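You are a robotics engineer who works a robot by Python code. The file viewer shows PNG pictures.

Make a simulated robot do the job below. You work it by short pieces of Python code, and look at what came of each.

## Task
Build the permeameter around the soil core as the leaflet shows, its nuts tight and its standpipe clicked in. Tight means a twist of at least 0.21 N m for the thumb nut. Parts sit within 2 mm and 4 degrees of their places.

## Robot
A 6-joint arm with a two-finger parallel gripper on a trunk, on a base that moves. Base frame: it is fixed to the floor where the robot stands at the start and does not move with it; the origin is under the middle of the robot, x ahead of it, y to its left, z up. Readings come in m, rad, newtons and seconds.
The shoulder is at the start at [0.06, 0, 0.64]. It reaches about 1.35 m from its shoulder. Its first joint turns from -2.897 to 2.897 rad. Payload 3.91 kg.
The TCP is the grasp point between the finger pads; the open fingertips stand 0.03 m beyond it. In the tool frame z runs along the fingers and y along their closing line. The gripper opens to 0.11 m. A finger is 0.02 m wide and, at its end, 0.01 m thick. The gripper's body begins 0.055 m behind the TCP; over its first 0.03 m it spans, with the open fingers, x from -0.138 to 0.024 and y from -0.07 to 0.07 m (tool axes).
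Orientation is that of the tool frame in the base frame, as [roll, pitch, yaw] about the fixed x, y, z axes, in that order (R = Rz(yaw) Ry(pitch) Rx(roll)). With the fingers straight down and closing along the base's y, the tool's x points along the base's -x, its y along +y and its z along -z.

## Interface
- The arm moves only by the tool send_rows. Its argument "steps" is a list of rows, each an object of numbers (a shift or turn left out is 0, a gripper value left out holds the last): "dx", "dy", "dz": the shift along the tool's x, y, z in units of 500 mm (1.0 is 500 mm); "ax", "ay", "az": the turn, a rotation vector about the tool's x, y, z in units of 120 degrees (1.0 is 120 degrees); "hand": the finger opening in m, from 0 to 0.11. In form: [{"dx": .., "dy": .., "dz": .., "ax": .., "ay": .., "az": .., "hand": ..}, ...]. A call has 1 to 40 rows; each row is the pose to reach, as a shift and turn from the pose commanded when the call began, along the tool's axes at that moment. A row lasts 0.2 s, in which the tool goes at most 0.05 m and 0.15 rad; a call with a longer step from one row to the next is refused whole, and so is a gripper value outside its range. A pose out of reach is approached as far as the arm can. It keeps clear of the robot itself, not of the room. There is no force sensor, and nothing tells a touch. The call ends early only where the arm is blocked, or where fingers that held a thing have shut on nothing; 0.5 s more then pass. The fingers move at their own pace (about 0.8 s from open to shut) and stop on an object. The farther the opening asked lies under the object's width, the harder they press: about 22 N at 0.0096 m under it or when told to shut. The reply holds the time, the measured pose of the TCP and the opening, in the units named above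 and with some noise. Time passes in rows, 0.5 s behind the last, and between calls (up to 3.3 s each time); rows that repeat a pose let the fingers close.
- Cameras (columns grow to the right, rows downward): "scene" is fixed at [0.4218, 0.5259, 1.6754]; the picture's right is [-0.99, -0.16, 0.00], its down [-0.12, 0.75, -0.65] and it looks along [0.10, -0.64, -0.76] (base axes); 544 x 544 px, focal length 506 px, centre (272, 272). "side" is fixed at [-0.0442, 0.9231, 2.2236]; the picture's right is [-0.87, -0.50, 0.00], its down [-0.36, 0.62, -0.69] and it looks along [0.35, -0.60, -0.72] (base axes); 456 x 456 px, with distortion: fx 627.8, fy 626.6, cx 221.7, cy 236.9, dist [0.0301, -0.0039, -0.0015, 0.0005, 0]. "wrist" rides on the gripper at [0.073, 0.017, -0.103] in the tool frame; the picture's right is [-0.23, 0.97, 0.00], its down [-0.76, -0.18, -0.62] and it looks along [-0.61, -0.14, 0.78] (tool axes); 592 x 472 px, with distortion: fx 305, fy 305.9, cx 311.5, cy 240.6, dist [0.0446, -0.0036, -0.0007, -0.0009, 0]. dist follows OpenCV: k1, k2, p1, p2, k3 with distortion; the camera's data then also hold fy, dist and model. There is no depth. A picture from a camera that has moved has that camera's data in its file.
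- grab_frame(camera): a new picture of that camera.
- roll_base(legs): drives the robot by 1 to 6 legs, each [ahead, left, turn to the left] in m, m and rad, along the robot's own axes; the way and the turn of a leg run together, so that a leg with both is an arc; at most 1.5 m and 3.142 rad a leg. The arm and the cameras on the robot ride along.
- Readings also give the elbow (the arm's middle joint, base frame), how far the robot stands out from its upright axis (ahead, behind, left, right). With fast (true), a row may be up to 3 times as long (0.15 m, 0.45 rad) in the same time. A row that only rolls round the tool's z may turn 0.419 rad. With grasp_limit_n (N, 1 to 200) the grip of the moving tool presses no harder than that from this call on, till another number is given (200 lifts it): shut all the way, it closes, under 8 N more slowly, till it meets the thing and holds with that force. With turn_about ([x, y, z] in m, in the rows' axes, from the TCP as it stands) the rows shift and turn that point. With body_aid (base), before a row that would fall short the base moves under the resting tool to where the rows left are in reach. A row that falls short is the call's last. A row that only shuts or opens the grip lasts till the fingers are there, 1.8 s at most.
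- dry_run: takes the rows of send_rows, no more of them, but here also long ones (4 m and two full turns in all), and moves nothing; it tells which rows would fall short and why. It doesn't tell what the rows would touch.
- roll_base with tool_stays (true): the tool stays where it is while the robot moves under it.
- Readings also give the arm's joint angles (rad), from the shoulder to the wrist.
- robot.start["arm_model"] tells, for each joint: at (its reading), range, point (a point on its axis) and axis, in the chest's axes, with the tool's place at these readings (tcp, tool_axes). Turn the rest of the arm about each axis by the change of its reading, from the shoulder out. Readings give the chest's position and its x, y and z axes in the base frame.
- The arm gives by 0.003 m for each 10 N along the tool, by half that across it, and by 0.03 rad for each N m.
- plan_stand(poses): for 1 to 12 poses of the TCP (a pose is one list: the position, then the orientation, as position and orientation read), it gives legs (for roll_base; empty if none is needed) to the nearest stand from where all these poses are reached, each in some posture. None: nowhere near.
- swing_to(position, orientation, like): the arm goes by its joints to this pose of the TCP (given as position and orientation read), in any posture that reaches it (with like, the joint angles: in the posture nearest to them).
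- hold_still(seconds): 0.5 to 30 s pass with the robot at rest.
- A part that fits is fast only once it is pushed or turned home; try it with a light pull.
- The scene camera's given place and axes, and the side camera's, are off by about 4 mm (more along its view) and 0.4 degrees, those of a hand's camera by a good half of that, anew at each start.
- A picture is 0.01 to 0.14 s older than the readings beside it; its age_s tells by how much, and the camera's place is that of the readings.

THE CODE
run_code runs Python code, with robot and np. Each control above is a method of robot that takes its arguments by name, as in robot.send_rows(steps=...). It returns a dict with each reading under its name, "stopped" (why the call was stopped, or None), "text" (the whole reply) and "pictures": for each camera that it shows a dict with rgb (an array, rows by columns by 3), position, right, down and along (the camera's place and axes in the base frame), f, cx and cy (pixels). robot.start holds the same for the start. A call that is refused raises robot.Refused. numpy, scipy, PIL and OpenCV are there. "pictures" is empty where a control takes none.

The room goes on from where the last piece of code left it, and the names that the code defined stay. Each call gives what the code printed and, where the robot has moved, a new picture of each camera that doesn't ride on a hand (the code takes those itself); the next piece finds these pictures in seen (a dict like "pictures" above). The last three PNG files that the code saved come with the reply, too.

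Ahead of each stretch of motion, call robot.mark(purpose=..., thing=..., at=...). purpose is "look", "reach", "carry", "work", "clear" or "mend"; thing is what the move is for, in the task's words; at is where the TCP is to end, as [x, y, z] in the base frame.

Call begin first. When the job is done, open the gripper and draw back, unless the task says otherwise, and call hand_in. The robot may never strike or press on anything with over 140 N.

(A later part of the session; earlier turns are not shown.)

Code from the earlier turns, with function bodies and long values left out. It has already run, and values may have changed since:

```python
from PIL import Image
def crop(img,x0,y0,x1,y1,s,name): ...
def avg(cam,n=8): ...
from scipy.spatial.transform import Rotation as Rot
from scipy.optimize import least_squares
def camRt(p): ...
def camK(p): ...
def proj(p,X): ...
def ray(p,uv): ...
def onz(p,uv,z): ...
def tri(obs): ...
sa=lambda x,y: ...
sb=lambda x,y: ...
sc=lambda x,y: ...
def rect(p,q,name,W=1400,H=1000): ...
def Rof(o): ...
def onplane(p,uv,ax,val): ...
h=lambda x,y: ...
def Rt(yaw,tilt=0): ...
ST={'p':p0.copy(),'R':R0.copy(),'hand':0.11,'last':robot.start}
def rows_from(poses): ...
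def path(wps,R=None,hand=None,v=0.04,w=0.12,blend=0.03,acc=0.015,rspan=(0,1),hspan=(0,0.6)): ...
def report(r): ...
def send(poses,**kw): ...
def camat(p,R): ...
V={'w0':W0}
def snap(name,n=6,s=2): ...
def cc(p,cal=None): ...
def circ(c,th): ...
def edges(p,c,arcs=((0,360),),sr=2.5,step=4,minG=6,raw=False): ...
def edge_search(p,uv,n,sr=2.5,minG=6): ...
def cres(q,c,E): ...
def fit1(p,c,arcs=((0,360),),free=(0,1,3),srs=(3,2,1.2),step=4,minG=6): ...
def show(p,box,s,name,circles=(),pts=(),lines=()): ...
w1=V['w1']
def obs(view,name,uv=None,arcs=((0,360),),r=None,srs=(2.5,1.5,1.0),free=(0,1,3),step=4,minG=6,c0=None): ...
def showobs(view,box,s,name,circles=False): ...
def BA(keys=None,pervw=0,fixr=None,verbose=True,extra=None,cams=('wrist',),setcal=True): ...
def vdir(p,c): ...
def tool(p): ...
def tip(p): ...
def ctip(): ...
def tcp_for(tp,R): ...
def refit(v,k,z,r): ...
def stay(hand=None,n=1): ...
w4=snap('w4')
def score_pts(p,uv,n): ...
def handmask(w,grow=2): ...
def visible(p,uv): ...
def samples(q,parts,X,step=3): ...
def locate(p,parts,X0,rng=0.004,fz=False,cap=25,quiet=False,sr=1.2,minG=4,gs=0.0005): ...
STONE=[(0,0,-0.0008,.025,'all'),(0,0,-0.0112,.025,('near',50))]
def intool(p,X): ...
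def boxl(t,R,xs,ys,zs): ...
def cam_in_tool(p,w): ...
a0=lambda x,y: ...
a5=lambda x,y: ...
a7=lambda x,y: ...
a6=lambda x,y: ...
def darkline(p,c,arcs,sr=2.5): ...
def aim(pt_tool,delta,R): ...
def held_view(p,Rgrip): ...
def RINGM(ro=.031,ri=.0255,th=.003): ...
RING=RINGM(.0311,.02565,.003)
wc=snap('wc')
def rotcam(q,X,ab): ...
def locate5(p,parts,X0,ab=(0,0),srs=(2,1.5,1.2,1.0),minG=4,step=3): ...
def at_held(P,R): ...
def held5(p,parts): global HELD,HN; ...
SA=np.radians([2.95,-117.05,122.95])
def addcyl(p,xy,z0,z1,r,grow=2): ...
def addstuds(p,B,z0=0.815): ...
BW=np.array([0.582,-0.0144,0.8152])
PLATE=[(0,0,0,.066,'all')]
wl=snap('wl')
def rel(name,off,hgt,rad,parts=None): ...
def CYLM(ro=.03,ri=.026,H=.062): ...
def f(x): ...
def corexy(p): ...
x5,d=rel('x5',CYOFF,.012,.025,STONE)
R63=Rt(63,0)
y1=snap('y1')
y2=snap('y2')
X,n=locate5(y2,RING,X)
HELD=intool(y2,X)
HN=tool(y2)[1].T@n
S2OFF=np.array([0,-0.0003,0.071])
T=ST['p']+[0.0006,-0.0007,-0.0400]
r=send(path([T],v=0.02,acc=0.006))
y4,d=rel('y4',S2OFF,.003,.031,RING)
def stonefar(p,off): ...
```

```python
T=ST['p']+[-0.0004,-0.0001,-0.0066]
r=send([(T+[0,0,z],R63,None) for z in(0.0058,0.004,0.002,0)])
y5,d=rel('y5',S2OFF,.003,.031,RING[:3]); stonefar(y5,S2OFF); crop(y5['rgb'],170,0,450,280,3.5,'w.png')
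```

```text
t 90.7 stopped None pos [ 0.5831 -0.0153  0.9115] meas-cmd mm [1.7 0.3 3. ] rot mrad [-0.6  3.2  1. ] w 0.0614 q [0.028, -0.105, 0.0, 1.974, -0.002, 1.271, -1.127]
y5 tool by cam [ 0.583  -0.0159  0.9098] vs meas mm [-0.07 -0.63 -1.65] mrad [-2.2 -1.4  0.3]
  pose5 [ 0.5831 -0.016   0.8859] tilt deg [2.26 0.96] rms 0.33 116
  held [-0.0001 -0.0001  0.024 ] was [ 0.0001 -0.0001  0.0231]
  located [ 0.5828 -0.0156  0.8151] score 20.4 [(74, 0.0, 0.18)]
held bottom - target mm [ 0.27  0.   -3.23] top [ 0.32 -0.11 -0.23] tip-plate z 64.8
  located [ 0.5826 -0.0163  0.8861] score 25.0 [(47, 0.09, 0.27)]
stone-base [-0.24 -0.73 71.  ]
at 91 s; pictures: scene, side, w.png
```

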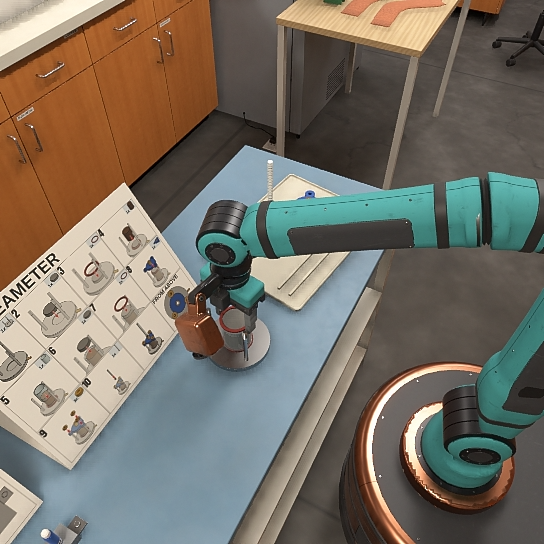

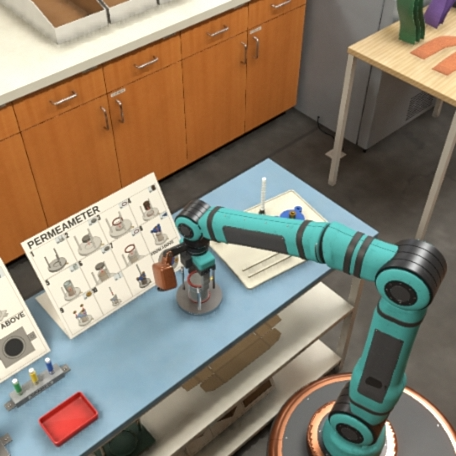

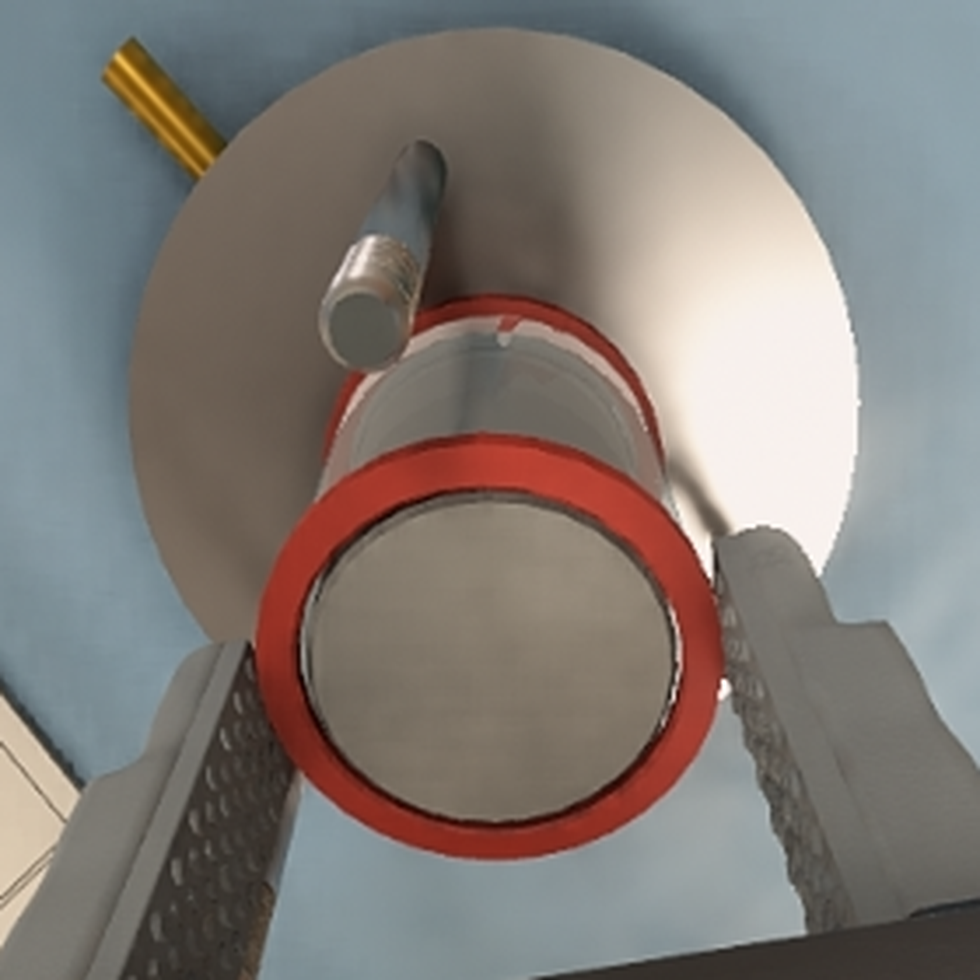

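```python
T=ST['p']+[-0.0002,0.0001,-0.002]
r=send([(T,R63,None),(T,R63,None),(T,R63,0.07)])
robot.mark(purpose='clear',thing='upper sealing ring',at=[0.581,-0.015,0.96])
r=send(path([ST['p']+[0,0,0.055]],acc=0.012))
y6=snap('y6'); addstuds(y6,BW); Xs=locate(y6,STONE[:1],BW+[0,0,.071],rng=0.003,fz=True); Xr=locate(y6,RING[:2],Xs-[0,0,.003],rng=0.002,fz=True); locate5(y6,RING[:2],Xr); addcyl(y6,Xr,Xr[2]-.068,Xr[2],.032)
B=locate(y6,PLATE,BW,rng=0.003,fz=True); print('stone-base',Xs-B,'ring',Xr-B)
crop(y6['rgb'],190,0,430,230,4,'w.png')
```

```text
t 91.5 stopped None pos [ 0.5828 -0.0155  0.9093] meas-cmd mm [ 1.6 -0.   2.8] rot mrad [-0.6  3.2  1. ] w 0.0703 q [0.03, -0.103, 0.0, 1.977, -0.002, 1.269, -1.129]
t 92.8 stopped None pos [ 0.5818 -0.0138  0.9638] meas-cmd mm [0.6 1.7 2.3] rot mrad [-0.6  3.2  1. ] w 0.0703 q [0.026, -0.12, 0.0, 1.892, -0.002, 1.37, -1.126]
y6 tool by cam [ 0.5813 -0.0139  0.9636] vs meas mm [-0.47 -0.08 -0.16] mrad [-0.7  0.7  0.2]
  located [ 0.582  -0.0145  0.8852] score 24.6 [(110, -0.0, 0.37)]
  located [ 0.5818 -0.0152  0.8833] score 24.9 [(46, 0.0, 0.18), (37, 0.0, 0.24)]
  pose5 [ 0.5819 -0.015   0.8825] tilt deg [ 0.32 -1.17] rms 0.15 83
  located [ 0.5817 -0.0143  0.8161] score 21.9 [(88, 0.0, 0.18)]
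stone-base [ 0.0003 -0.0002  0.0691] ring [ 0.0002 -0.0009  0.0672]
at 93 s; pictures: scene, side, w.png
```

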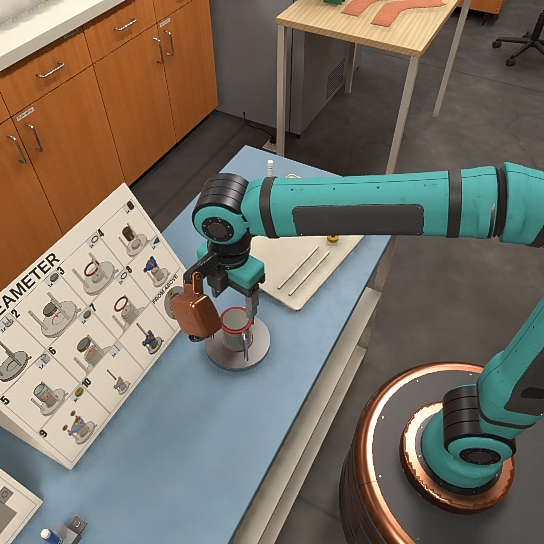

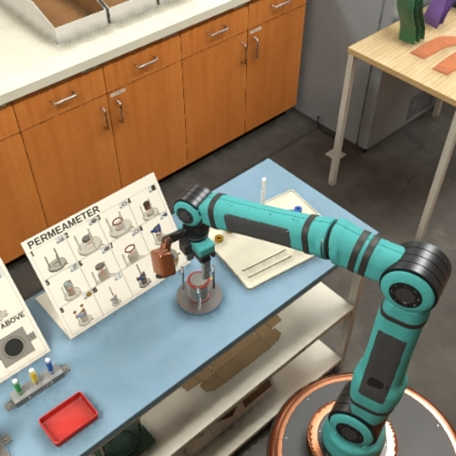

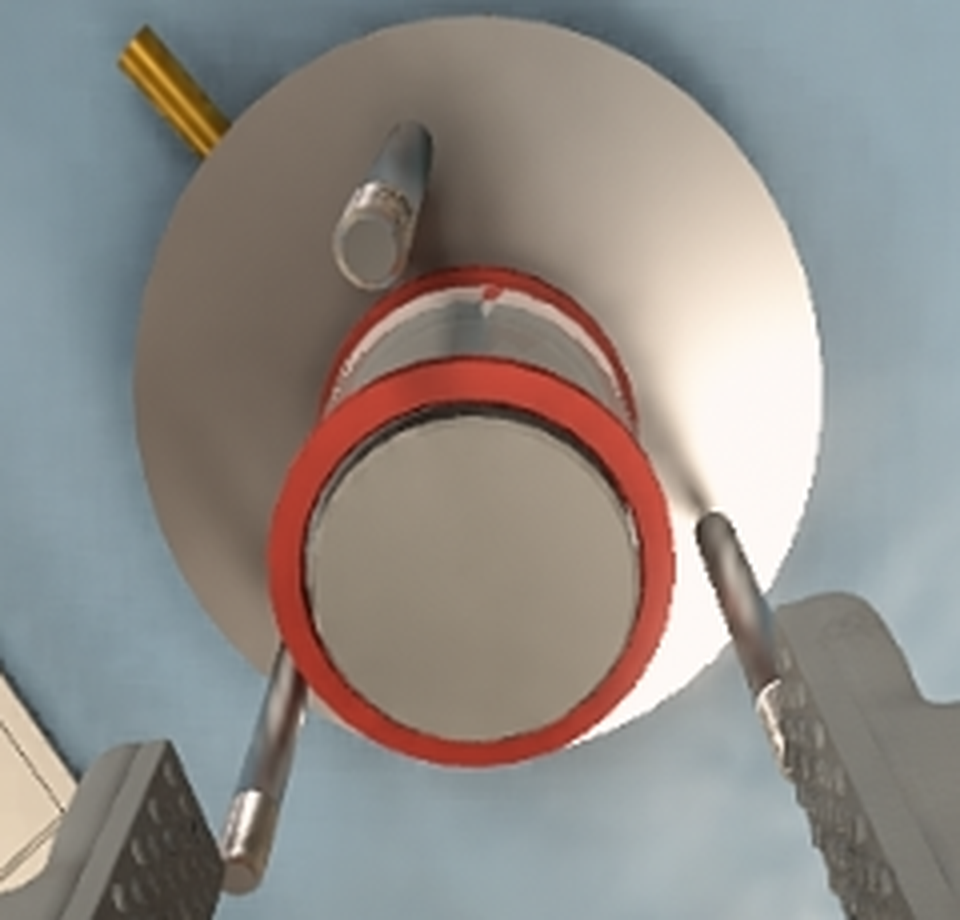

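```python
R75=Rt(75,0)
robot.mark(purpose='reach',thing='top cap',at=[0.4877,-0.4292,0.85])
r=send(path([tcp_for((0.4872,-0.429,0.94),R75),tcp_for((0.4872,-0.429,0.862),R75)],R75,v=0.045,acc=0.014,blend=0.04,rspan=(0,0.8),hand=0.05,hspan=(0.1,1)))
z1=snap('z1')
def CAPM(a,hole=.0056):
    P=[(0,0,0,.04,tuple((a+k*120+20,a+k*120+100) for k in range(3))),(0,0,.022,.011,'all')]
    for k in range(3):
        b=np.radians(a+k*120); P.append((.05*np.cos(b),.05*np.sin(b),0,.013,((a+k*120-125,a+k*120+125),)))
    return P
X=locate(z1,CAPM(32.2),(0.4877,-0.4292,0.817),rng=0.004,fz=True); d=X-tip(z1); print(d)
show(z1,(170,20,450,280),4,'a.png',pts=z1['dbg'])
```

```text
t 96.1 stopped None pos [ 0.4879 -0.4303  0.8919] meas-cmd mm [ 0.7 -1.3 -0.1] rot mrad [-4.4  2.8 -0.4] w 0.0501 q [0.787, 0.04, 0.0, 1.855, -0.005, 1.241, -2.094]
z1 tool by cam [ 0.4878 -0.4314  0.8908] vs meas mm [-0.14 -1.09 -1.13] mrad [-0.3  0.3  1.7]
  located [ 0.4878 -0.4307  0.8161] score 23.5 [(74, -0.0, 0.14), (120, 0.1, 0.19), (48, 0.1, 0.11), (65, -0.0, 0.17), (84, 0.0, 0.15)]
[ 0.0001  0.0008 -0.0447]
at 96 s; pictures: scene, side, w.png, a.png
```

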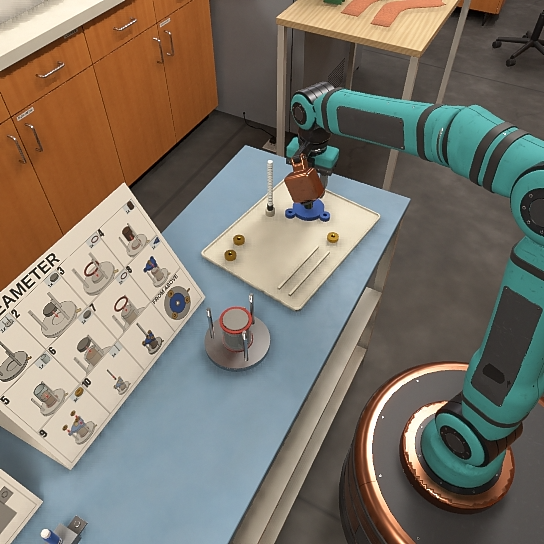

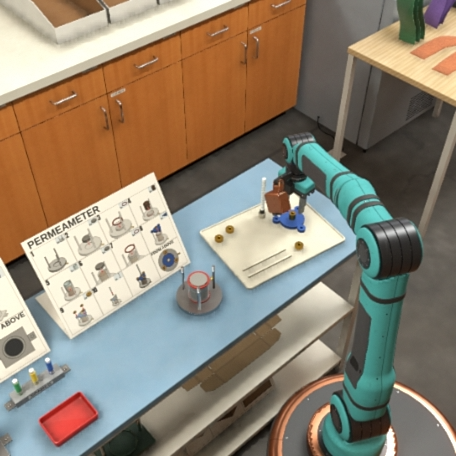

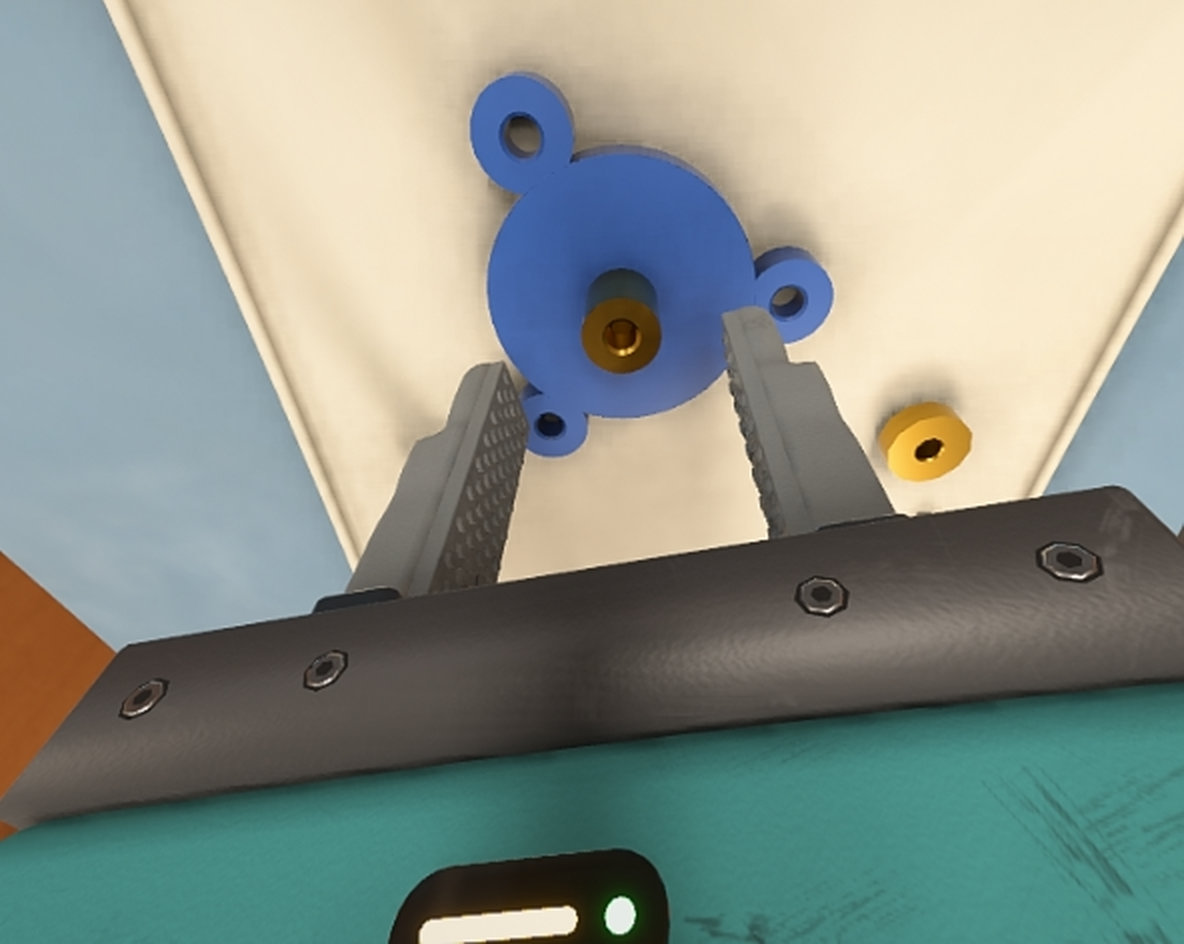

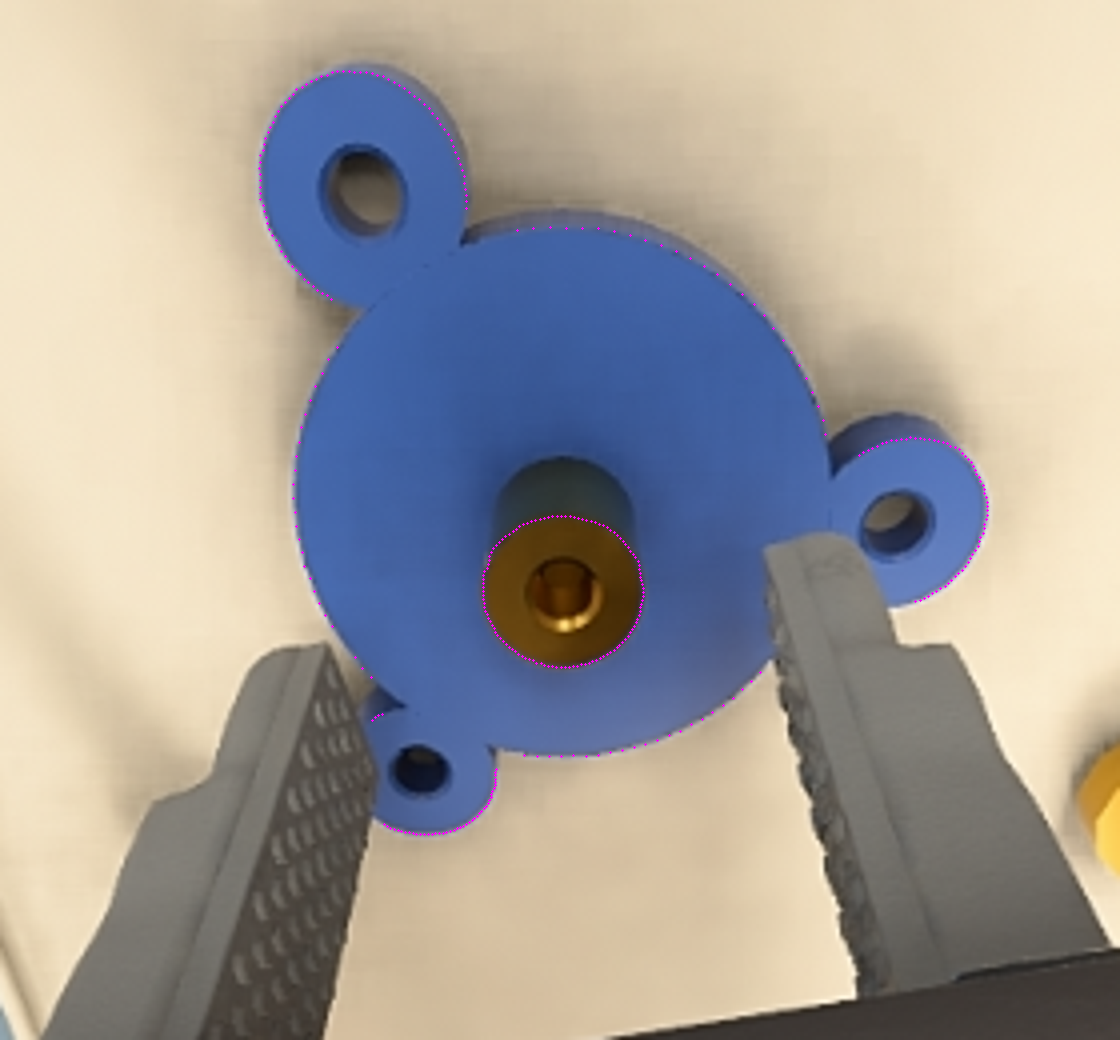

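```python
def locate6(p,M,X0,a0,ab=(0,0),srs=(2.5,1.5,1.2,1.0),minG=3):
    q=cc(p); x=np.r_[X0,ab,a0]
    for sr in srs:
        parts=M(x[5]); uv,n,ID=samples(rotcam(q,x[:3],x[3:5]),parts,x[:3]); ok=visible(p,uv)
        Es=[edge_search(p,uv[ok&(ID==j)],n[ok&(ID==j)],sr,minG) for j in range(len(parts))]
        def f(x):
            qq=rotcam(q,x[:3],x[3:5]); return np.concatenate([cres(qq,[x[0]+a[0],x[1]+a[1],x[2]+a[2],a[3]],E) for a,E in zip(M(x[5]),Es) if len(E)])
        s=least_squares(f,x,loss='cauchy',f_scale=.3,x_scale=[1e-3]*3+[2e-2]*2+[1]); x=s.x
    nrm=Rot.from_rotvec([x[3],x[4],0]).apply([0,0,1]); p['dbg']=p.get('dbg',[])+Es
    print('  pose6',x[:3],'tilt deg',np.round(np.degrees(x[3:5]),2),'angle',round(x[5],2),'rms',round(float(np.std(s.fun)),2),len(s.fun)); return x[:3],nrm,x[5]
def yawof(R): return np.degrees(np.arctan2(-R[1,0],-R[0,0]))
_,_,a=locate6(z1,CAPM,X,32.2)
for k in range(3):
    b=np.radians(a+120*k); print('hole',fit1(z1,[X[0]+.05*np.cos(b),X[1]+.05*np.sin(b),X[2],.0054],srs=(1.5,1))[0])
print('boss hole',fit1(z1,[X[0],X[1],X[2]+.022,.005],srs=(1.5,1))[0])
T=ST['p']+[0,0.0005,d[2]+0.0035]
r=send(path([T],acc=0.007))
z2=snap('z2'); X=locate(z2,CAPM(a),X,rng=0.003,fz=True); d=X-tip(z2); print(d,intool(z2,X))
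if np.hypot(*d[:2])<0.0025 and -0.008<d[2]<-0.001:
    r=send(stay(0.011))
    z3=snap('z3'); X=locate(z3,CAPM(a),X,rng=0.003,fz=True); X,n,a=locate6(z3,CAPM,X,a); HELD=intool(z3,X); HN=tool(z3)[1].T@n; HA=a-yawof(tool(z3)[1]); print(HELD,HN,HA)
```

```text
pose6 [ 0.4877 -0.4307  0.8161] tilt deg [-0.08  0.12] angle 32.15 rms 0.16 392
hole [ 0.5303 -0.404   0.8161  0.0056]
hole [ 0.4436 -0.4073  0.8161  0.0058]
hole [ 0.4897 -0.4807  0.8161  0.0057]
boss hole [ 0.4878 -0.4306  0.8381  0.0053]
t 97.4 stopped None pos [ 0.4873 -0.4287  0.8526] meas-cmd mm [ 0.1 -0.2  1.8] rot mrad [-4.4  2.8 -0.4] w 0.0501 q [0.785, 0.056, 0.0, 1.911, -0.005, 1.169, -2.093]
z2 tool by cam [ 0.4875 -0.4286  0.8517] vs meas mm [ 0.25  0.06 -0.86] mrad [-1.9  1.2  2. ]
  located [ 0.4878 -0.4303  0.8168] score 22.5 [(62, 0.1, 0.22), (120, 0.1, 0.3), (41, 0.2, 0.17), (54, 0.0, 0.19), (84, 0.0, 0.16)]
[ 0.0004 -0.0015 -0.0049] [ 0.0013 -0.0008  0.0349]
t 98.1 stopped None pos [ 0.4872 -0.4268  0.8521] meas-cmd mm [0.  1.7 1.3] rot mrad [-3.4 -4.9 -1.4] w 0.0212 q [0.787, 0.056, 0.0, 1.915, 0.002, 1.164, -2.098]
z3 tool by cam [ 0.4877 -0.4289  0.8508] vs meas mm [ 0.54 -2.11 -1.35] mrad [0.9 1.6 4. ]
  located [ 0.4875 -0.43    0.8162] score 22.2 [(60, 0.0, 0.23), (70, 0.09, 0.21), (83, -0.01, 0.2), (84, 0.1, 0.17)]
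  pose6 [ 0.4875 -0.43    0.8161] tilt deg [-0.22  0.3 ] angle 32.2 rms 0.18 297
[0.0011 0.0001 0.0346] [-0.0035 -0.0078 -1.    ] -42.951967921959415
at 98 s; pictures: scene, side, w.png
```

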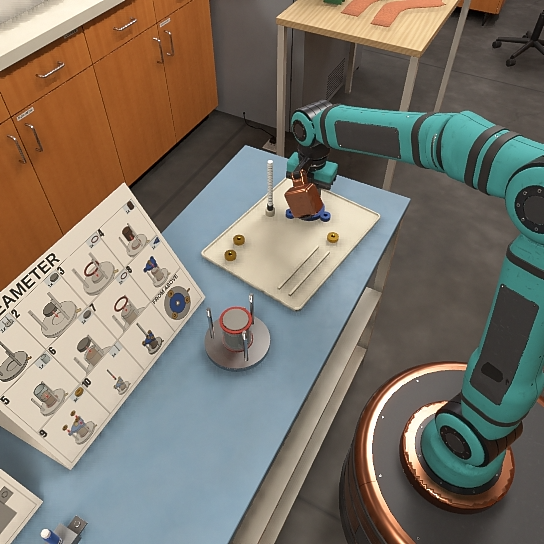

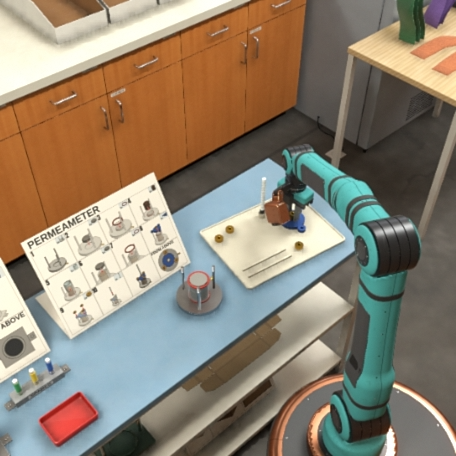

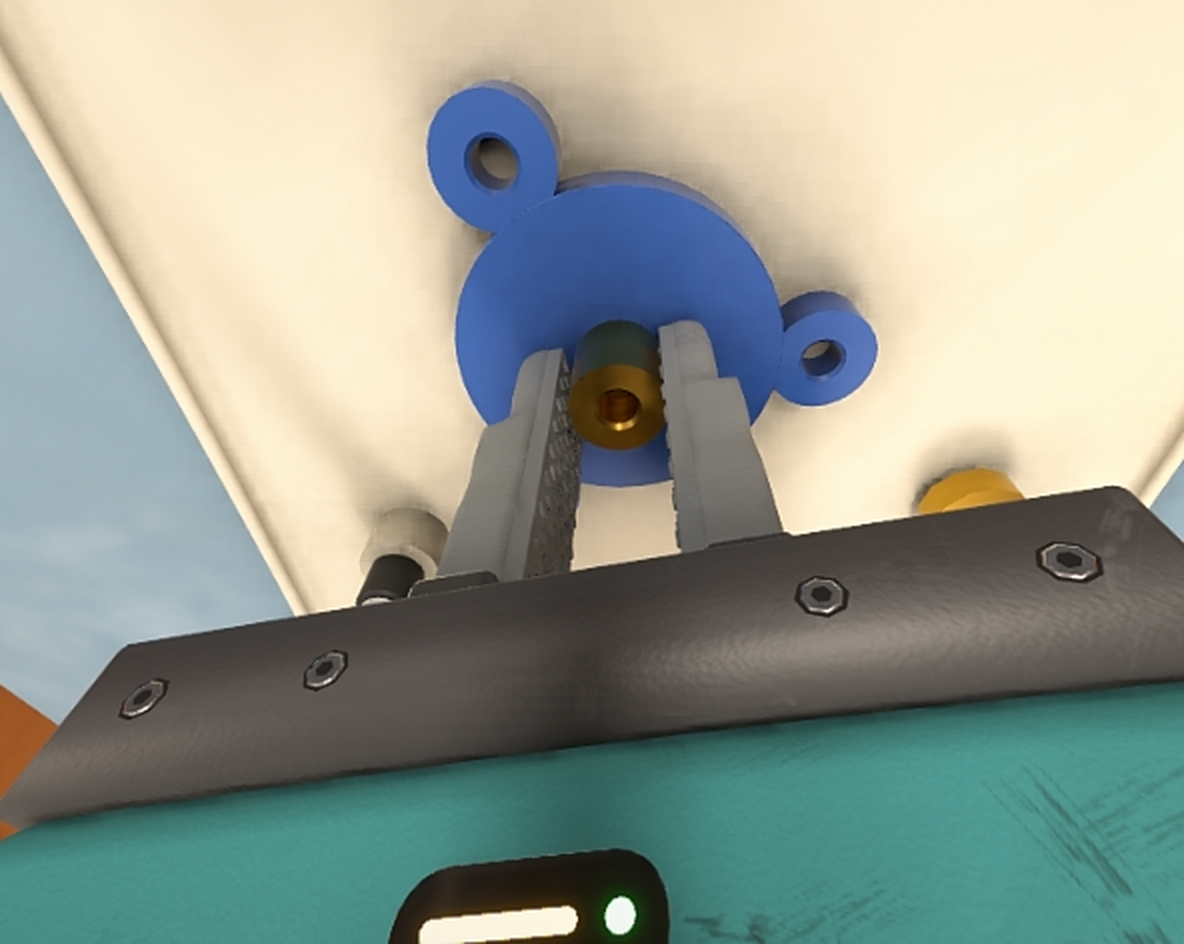

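```python
for nm in['wa','wq','x1','x8','x6','wp','y4','y6']:
    p=V[nm]; B=locate(p,PLATE,BW,rng=0.003,fz=True,quiet=True); p2=dict(p); p2['mask']=handmask(p['w']); o=[]
    for i,b in enumerate(SA):
        X0=B+[.05*np.cos(b),.05*np.sin(b),.095]; uv=proj(cc(p),X0)
        if not visible(p2,uv)[0] or (i==0): continue
        X=locate(p2,[(0,0,0,.003,'all')],X0,rng=0.0008,gs=0.0002,quiet=True,sr=0.8); e=X-X0
        o.append((i,round(1000*(e[0]*np.cos(b)+e[1]*np.sin(b)),2),round(1000*(-e[0]*np.sin(b)+e[1]*np.cos(b)),2)))
    print(nm,'(stud, radial, tangential mm)',[(i,float(a),float(b)) for i,a,b in o])
Rcap=Rt(2.95-HA,0)
robot.mark(purpose='carry',thing='top cap',at=[0.582,-0.014,0.93])
r=send(path([ST['p']+[0,0,0.09],at_held((0.49,-0.29,0.945),Rcap),at_held((0.5812,-0.0153,0.942),Rcap)],Rcap,v=0.035,acc=0.01,blend=0.04,rspan=(0.3,0.95)))
def caprel(name):
    global HELD,HN,HA
    p=snap(name); t,R=tool(p); n=R@HN; X,n,a=locate6(p,CAPM,t+R@HELD,yawof(R)+HA,(-n[1],n[0])); print('  held',intool(p,X),'was',HELD,'HA',round(a-yawof(R),2))
    HELD=intool(p,X); HN=R.T@n; HA=a-yawof(R); addstuds(p,BW); addcyl(p,X,X[2]-.012,X[2],.04)
    for k in range(3):
        b=np.radians(a+120*k); addcyl(p,X[:2]+[.05*np.cos(b),.05*np.sin(b)],X[2]-.012,X[2],.013)
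    B=locate(p,PLATE,BW,rng=0.003,fz=True); p['B']=B; d=X-n*.012-B
    print('cap underside - plate mm',np.round(d*1000,2),'angle err',round(a-2.95,2)); return p,d,a
z4,d,a=caprel('z4')
```

```text
wa (stud, radial, tangential mm) [(1, 0.46, 0.24), (2, 0.06, -0.47)]
wq (stud, radial, tangential mm) [(1, 0.31, 0.37), (2, 0.16, -0.61)]
x1 (stud, radial, tangential mm) [(1, 0.43, 0.61), (2, -0.11, -0.48)]
x8 (stud, radial, tangential mm) [(1, 0.45, 0.45), (2, -0.03, -0.5)]
x6 (stud, radial, tangential mm) [(1, 0.2, 0.69), (2, 0.03, -0.81)]
wp (stud, radial, tangential mm) [(1, 0.5, 1.08), (2, -0.05, -1.18)]
y4 (stud, radial, tangential mm) [(1, -0.28, 0.3)]
y6 (stud, radial, tangential mm) [(1, -0.18, 0.13)]
t 102.3 stopped None pos [ 0.5846 -0.015   0.9791] meas-cmd mm [ 2.6 -0.4  2.5] rot mrad [-1.8  1.  -1.5] w 0.0213 q [0.028, -0.12, 0.0, 1.862, -0.002, 1.398, -0.827]
z4 tool by cam [ 0.583  -0.0145  0.9778] vs meas mm [-1.56  0.49 -1.32] mrad [0.4 3.1 2.4]
  pose6 [ 0.582  -0.0153  0.9433] tilt deg [0.09 0.68] angle 3.02 rms 0.27 296
  held [0.0011 0.0001 0.0345] was [0.0011 0.0001 0.0346] HA -42.93
  located [ 0.5809 -0.0144  0.8147] score 23.5 [(42, 0.0, 0.14)]
cap underside - plate mm [  1.    -0.88 116.61] angle err 0.07
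at 102 s; pictures: scene, side, w.png
```

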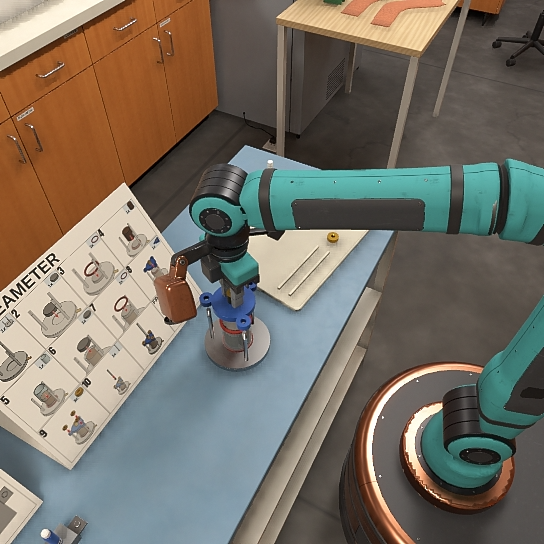

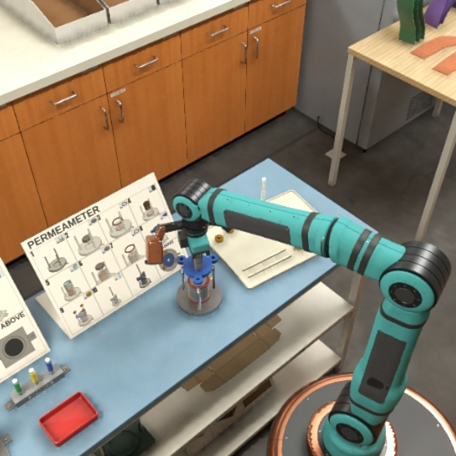

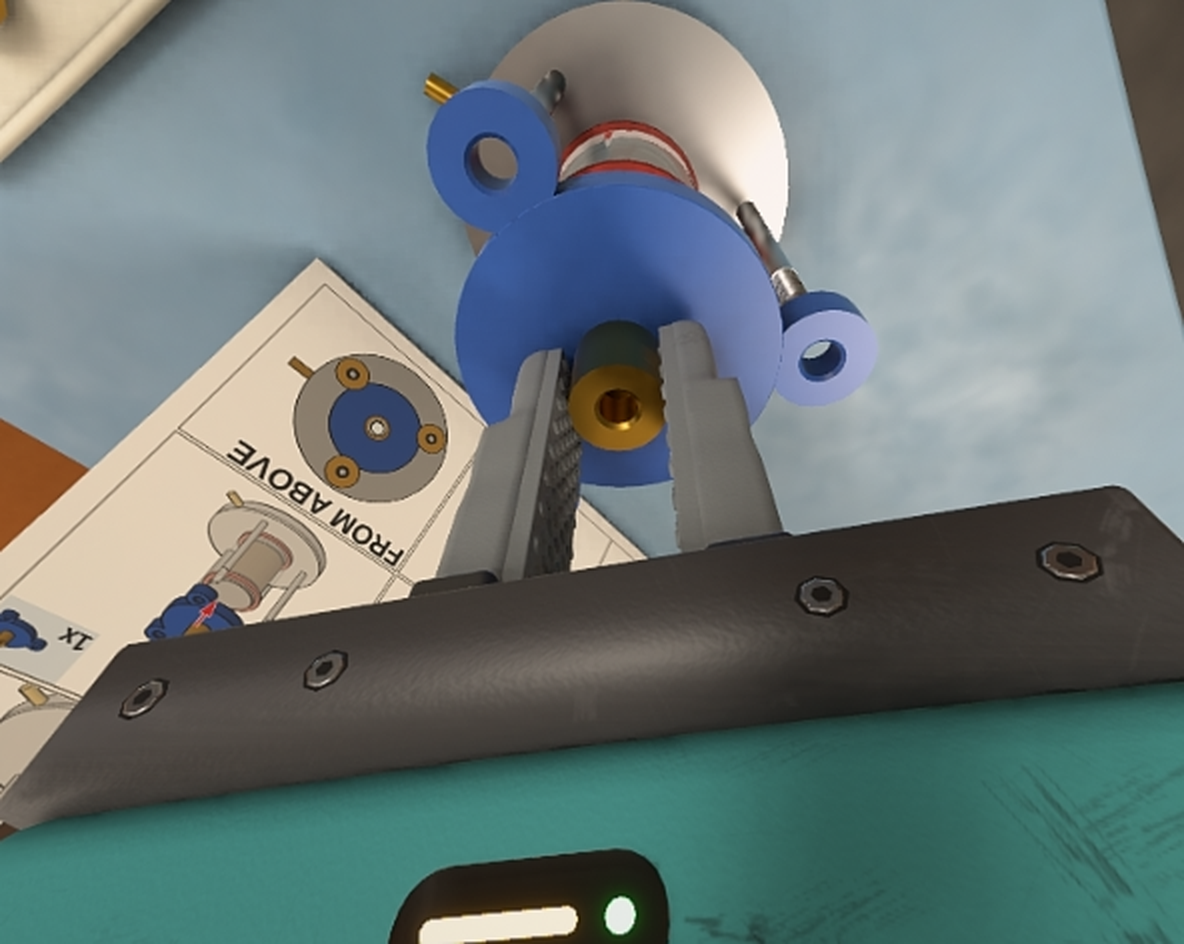

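```python
T=ST['p']+[-0.0007,0.0007,-0.0165]
r=send(path([T],v=0.02,acc=0.005))
z5,d,a=caprel('z5'); B=z5['B']
show(z5,(190,0,460,230),4.2,'w.png',circles=[[B[0]+.05*np.cos(b),B[1]+.05*np.sin(b),B[2]+z,r_] for b in SA for z,r_ in((.097,.003),(0,.004))])
```

```text
t 103.4 stopped None pos [ 0.5837 -0.0137  0.9619] meas-cmd mm [2.4 0.2 1.8] rot mrad [-1.8  1.  -1.5] w 0.0213 q [0.024, -0.119, 0.0, 1.895, -0.002, 1.365, -0.824]
z5 tool by cam [ 0.5828 -0.0121  0.9603] vs meas mm [-0.87  1.58 -1.56] mrad [-1.8  0.8  1.2]
  pose6 [ 0.582  -0.013   0.9258] tilt deg [-0.08  0.51] angle 2.92 rms 0.26 297
  held [0.0011 0.0001 0.0346] was [0.0011 0.0001 0.0345] HA -42.96
  located [ 0.5826 -0.0135  0.8153] score 22.9 [(49, 0.0, 0.19)]
cap underside - plate mm [-0.71  0.47 98.5 ] angle err -0.03
at 103 s; pictures: scene, side, w.png
```

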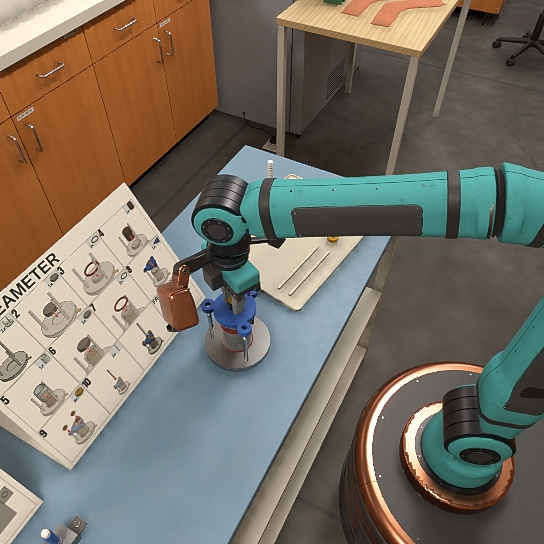

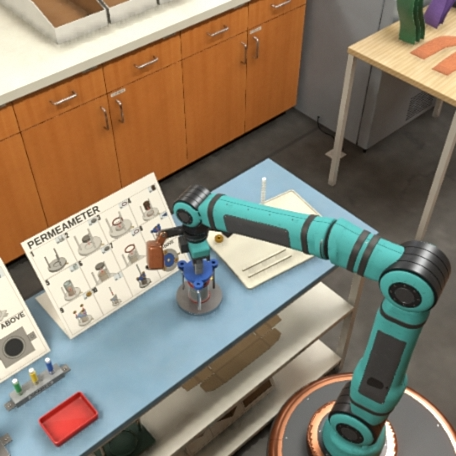

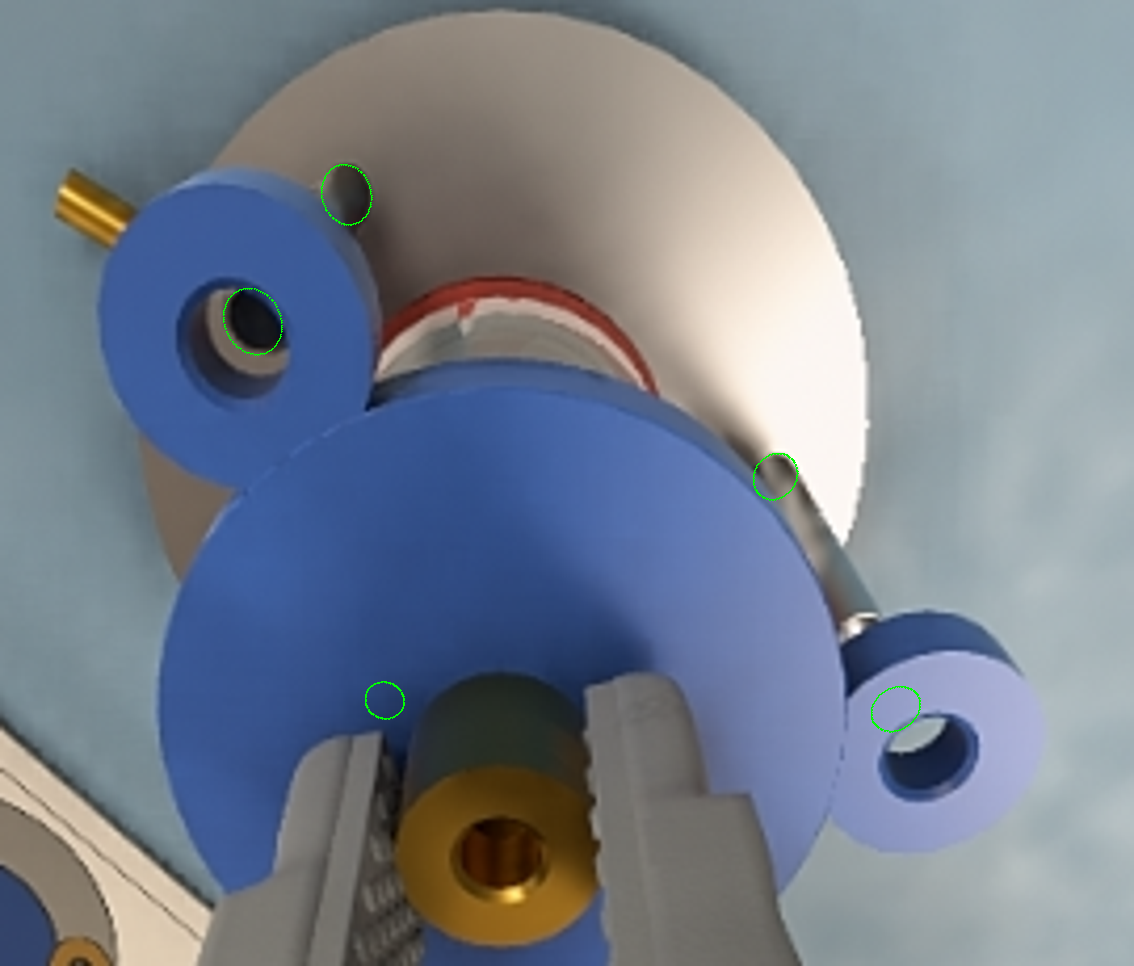

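```python
T=ST['p']+[0.0005,-0.0003,-0.008]
r=send([(T+[0,0,z],Rcap,None) for z in(0.007,0.005,0.0025,0)])
z6,d,a=caprel('z6')
if d[2]<0.0935:
    T=ST['p']+[-d[0]*.6,-d[1]*.6,0.0735-d[2]]
    r=send(path([T],v=0.006,acc=0.004))
    z7,d,a=caprel('z7'); crop(z7['rgb'],190,0,460,250,4,'w.png')
```

```text
t 104.6 stopped None pos [ 0.5831 -0.0131  0.9522] meas-cmd mm [1.3 1.1 0.1] rot mrad [-1.8  1.  -1.5] w 0.0213 q [0.026, -0.119, 0.0, 1.909, -0.002, 1.349, -0.826]
z6 tool by cam [ 0.5813 -0.0148  0.9516] vs meas mm [-1.77 -1.7  -0.6 ] mrad [-0.2  2.5  2.1]
  pose6 [ 0.5804 -0.0156  0.9171] tilt deg [0.04 0.61] angle 2.98 rms 0.27 295
  held [0.0011 0.0001 0.0345] was [0.0011 0.0001 0.0346] HA -42.95
  located [ 0.5809 -0.0152  0.8151] score 22.6 [(54, 0.01, 0.15)]
cap underside - plate mm [-0.66 -0.37 89.92] angle err 0.03
t 105.8 stopped None pos [ 0.5824 -0.0136  0.9362] meas-cmd mm [0.2 0.3 0.5] rot mrad [-1.8  1.  -2.5] w 0.0213 q [0.026, -0.115, 0.0, 1.936, -0.002, 1.318, -0.824]
z7 tool by cam [ 0.5807 -0.0136  0.9354] vs meas mm [-1.7   0.05 -0.83] mrad [0.6 1.9 2.6]
  pose6 [ 0.5798 -0.0143  0.9008] tilt deg [0.09 0.52] angle 2.93 rms 0.27 297
  held [0.0011 0.0001 0.0345] was [0.0011 0.0001 0.0345] HA -42.98
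  located [ 0.5804 -0.0142  0.8153] score 21.7 [(58, -0.0, 0.14)]
cap underside - plate mm [-0.67 -0.1  73.55] angle err -0.02
at 106 s; pictures: scene, side, w.png
```

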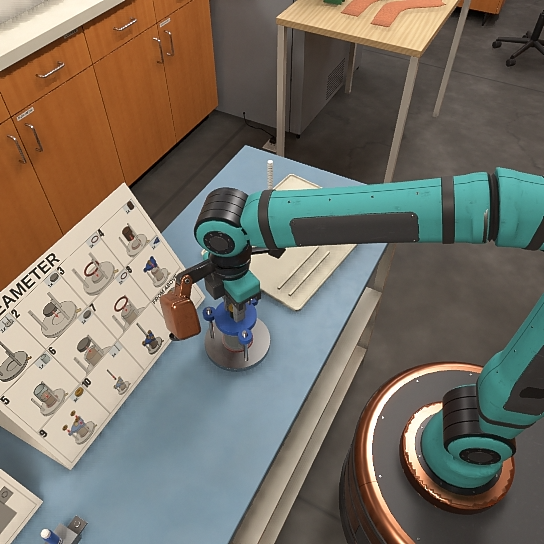

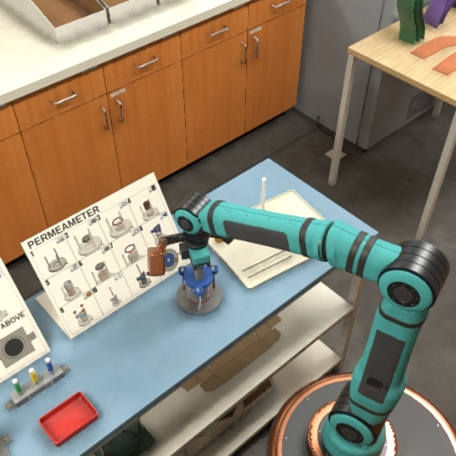

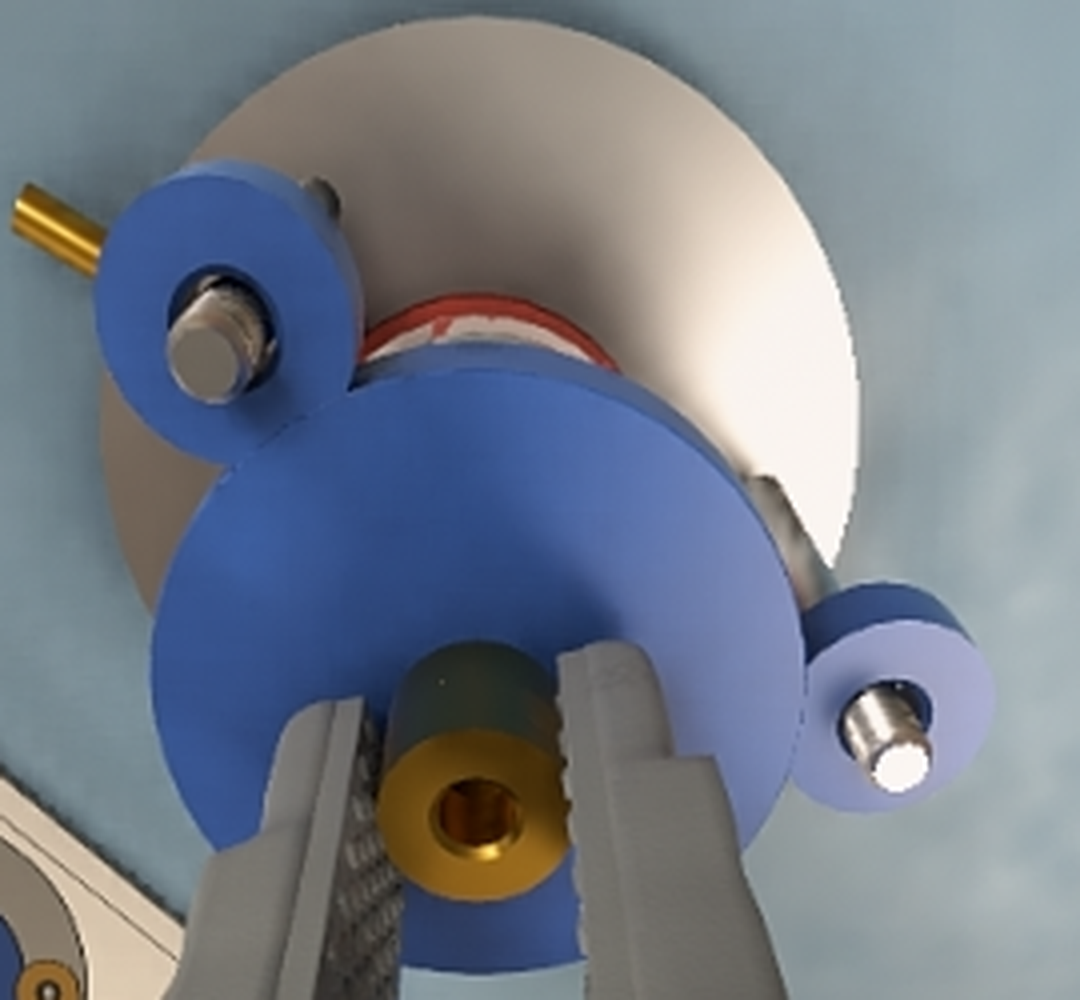

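```python
T=ST['p']+[0.0005,-0.0001,-0.0072]
r=send([(T+[0,0,z],Rcap,None) for z in(0.006,0.004,0.002,0)])
z8,d,a=caprel('z8'); crop(z8['rgb'],190,0,460,250,4,'w.png')
```

```text
t 106.9 stopped None pos [ 0.5836 -0.0145  0.931 ] meas-cmd mm [ 0.9 -0.5  2.5] rot mrad [-1.8  1.  -1.5] w 0.0213 q [0.026, -0.11, 0.0, 1.943, -0.002, 1.309, -0.826]
z8 tool by cam [ 0.5837 -0.0144  0.9299] vs meas mm [ 0.11  0.07 -1.12] mrad [ 0.8  3.5 -0.1]
  pose6 [ 0.5828 -0.0152  0.8953] tilt deg [0.14 0.63] angle 2.82 rms 0.29 292
  held [0.0011 0.0001 0.0345] was [0.0011 0.0001 0.0345] HA -42.99
  located [ 0.5822 -0.0146  0.8154] score 21.2 [(57, 0.0, 0.17)]
cap underside - plate mm [ 0.4  -0.53 67.98] angle err -0.13
at 107 s; pictures: scene, side, w.png
```

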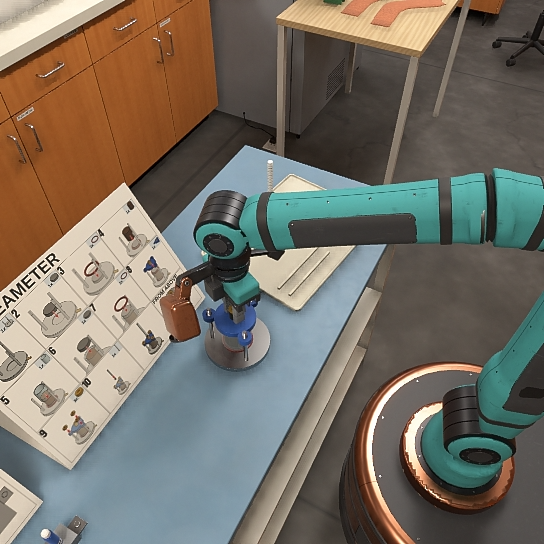

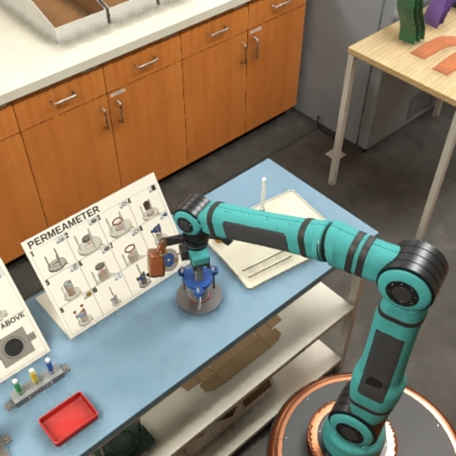

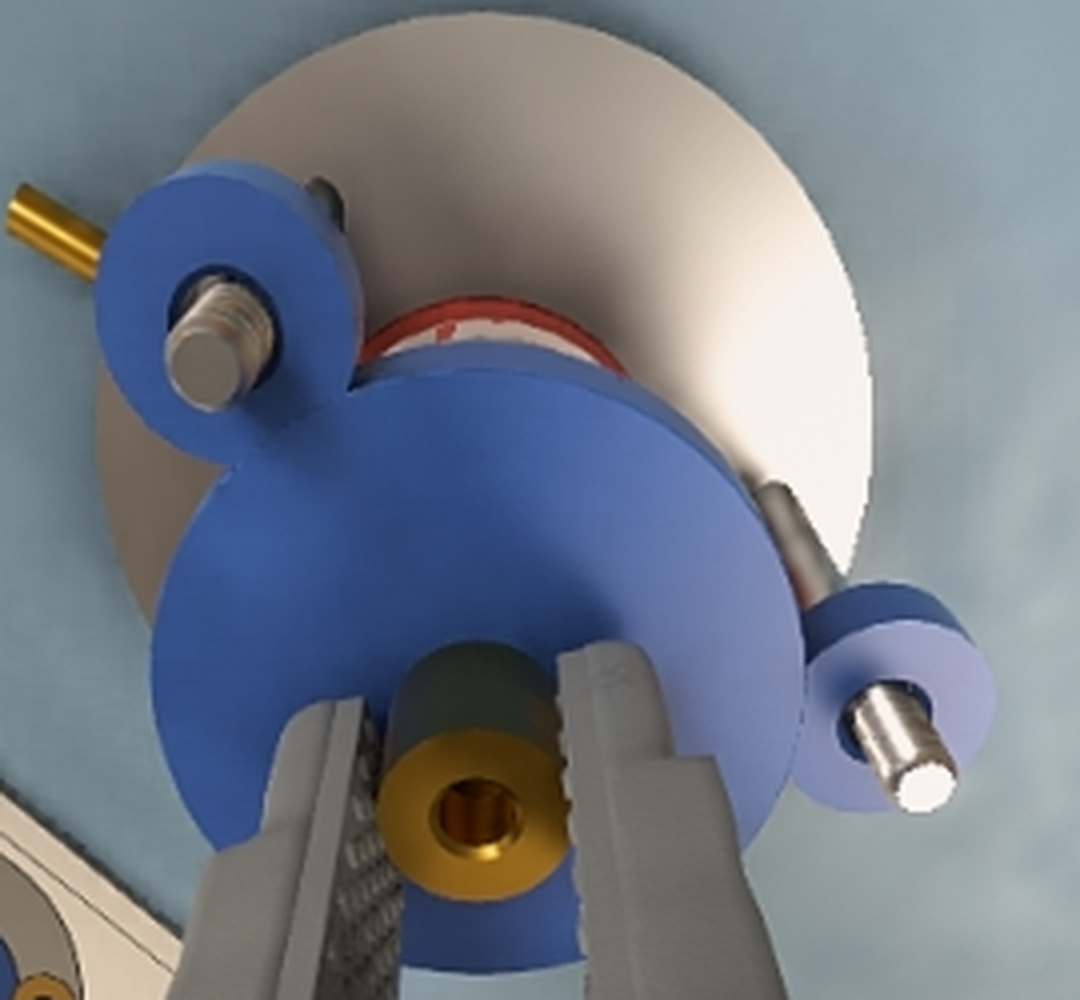

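```python
robot.mark(purpose='clear',thing='top cap',at=[0.582,-0.014,0.975])
r=send(stay(0.048)+path([ST['p']+[0,0,0.045]],acc=0.012))
z9=snap('z9'); addstuds(z9,BW,0.895); X,n,a=locate6(z9,CAPM,locate(z9,CAPM(2.9),BW+[0,0,.08],rng=0.003),2.9); addstuds(z9,BW); addcyl(z9,X,X[2]-.012,X[2],.04)
for b in SA: addcyl(z9,X[:2]+[.05*np.cos(b),.05*np.sin(b)],X[2]-.012,X[2],.013)
B=locate(z9,PLATE,BW,rng=0.003,fz=True); CAPOFF=X-B; CAPA=a; print(CAPOFF)
def tile(items,s,name):
    ims=[np.array(Image.fromarray(p['rgb'].astype(np.uint8)).crop((u-36,v-36,u+36,v+36)).resize((72*s,72*s),Image.BICUBIC)) for p,u,v in items]
    Image.fromarray(np.vstack([np.hstack(ims[:3]),np.hstack(ims[3:6])])).save(name)
tile([(wc,66,279),(w4,261,271),(wl,355,250),(z1,463,221),(x5,40,219),(w1,236,36)],6,'a.png')
```

```text
t 108.5 stopped None pos [ 0.5832 -0.0165  0.9741] meas-cmd mm [ 0.5 -2.5  0.6] rot mrad [-2.5  3.2 -1.5] w 0.0484 q [0.028, -0.12, 0.0, 1.873, -0.002, 1.389, -0.827]
z9 tool by cam [ 0.5825 -0.0159  0.9725] vs meas mm [-0.75  0.61 -1.58] mrad [0.8 0.2 1.5]
  located [ 0.582  -0.0158  0.8952] score 21.3 [(76, 0.3, 0.4), (120, 0.0, 0.11), (24, 0.3, 0.2), (48, 0.1, 0.25), (84, 0.2, 0.23)]
  pose6 [ 0.5822 -0.0157  0.8947] tilt deg [-0.08  0.18] angle 2.85 rms 0.22 350
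  located [ 0.5818 -0.0152  0.8149] score 21.6 [(62, -0.01, 0.17)]
[ 0.0004 -0.0005  0.0797]
at 109 s; pictures: scene, side, w.png, a.png
```

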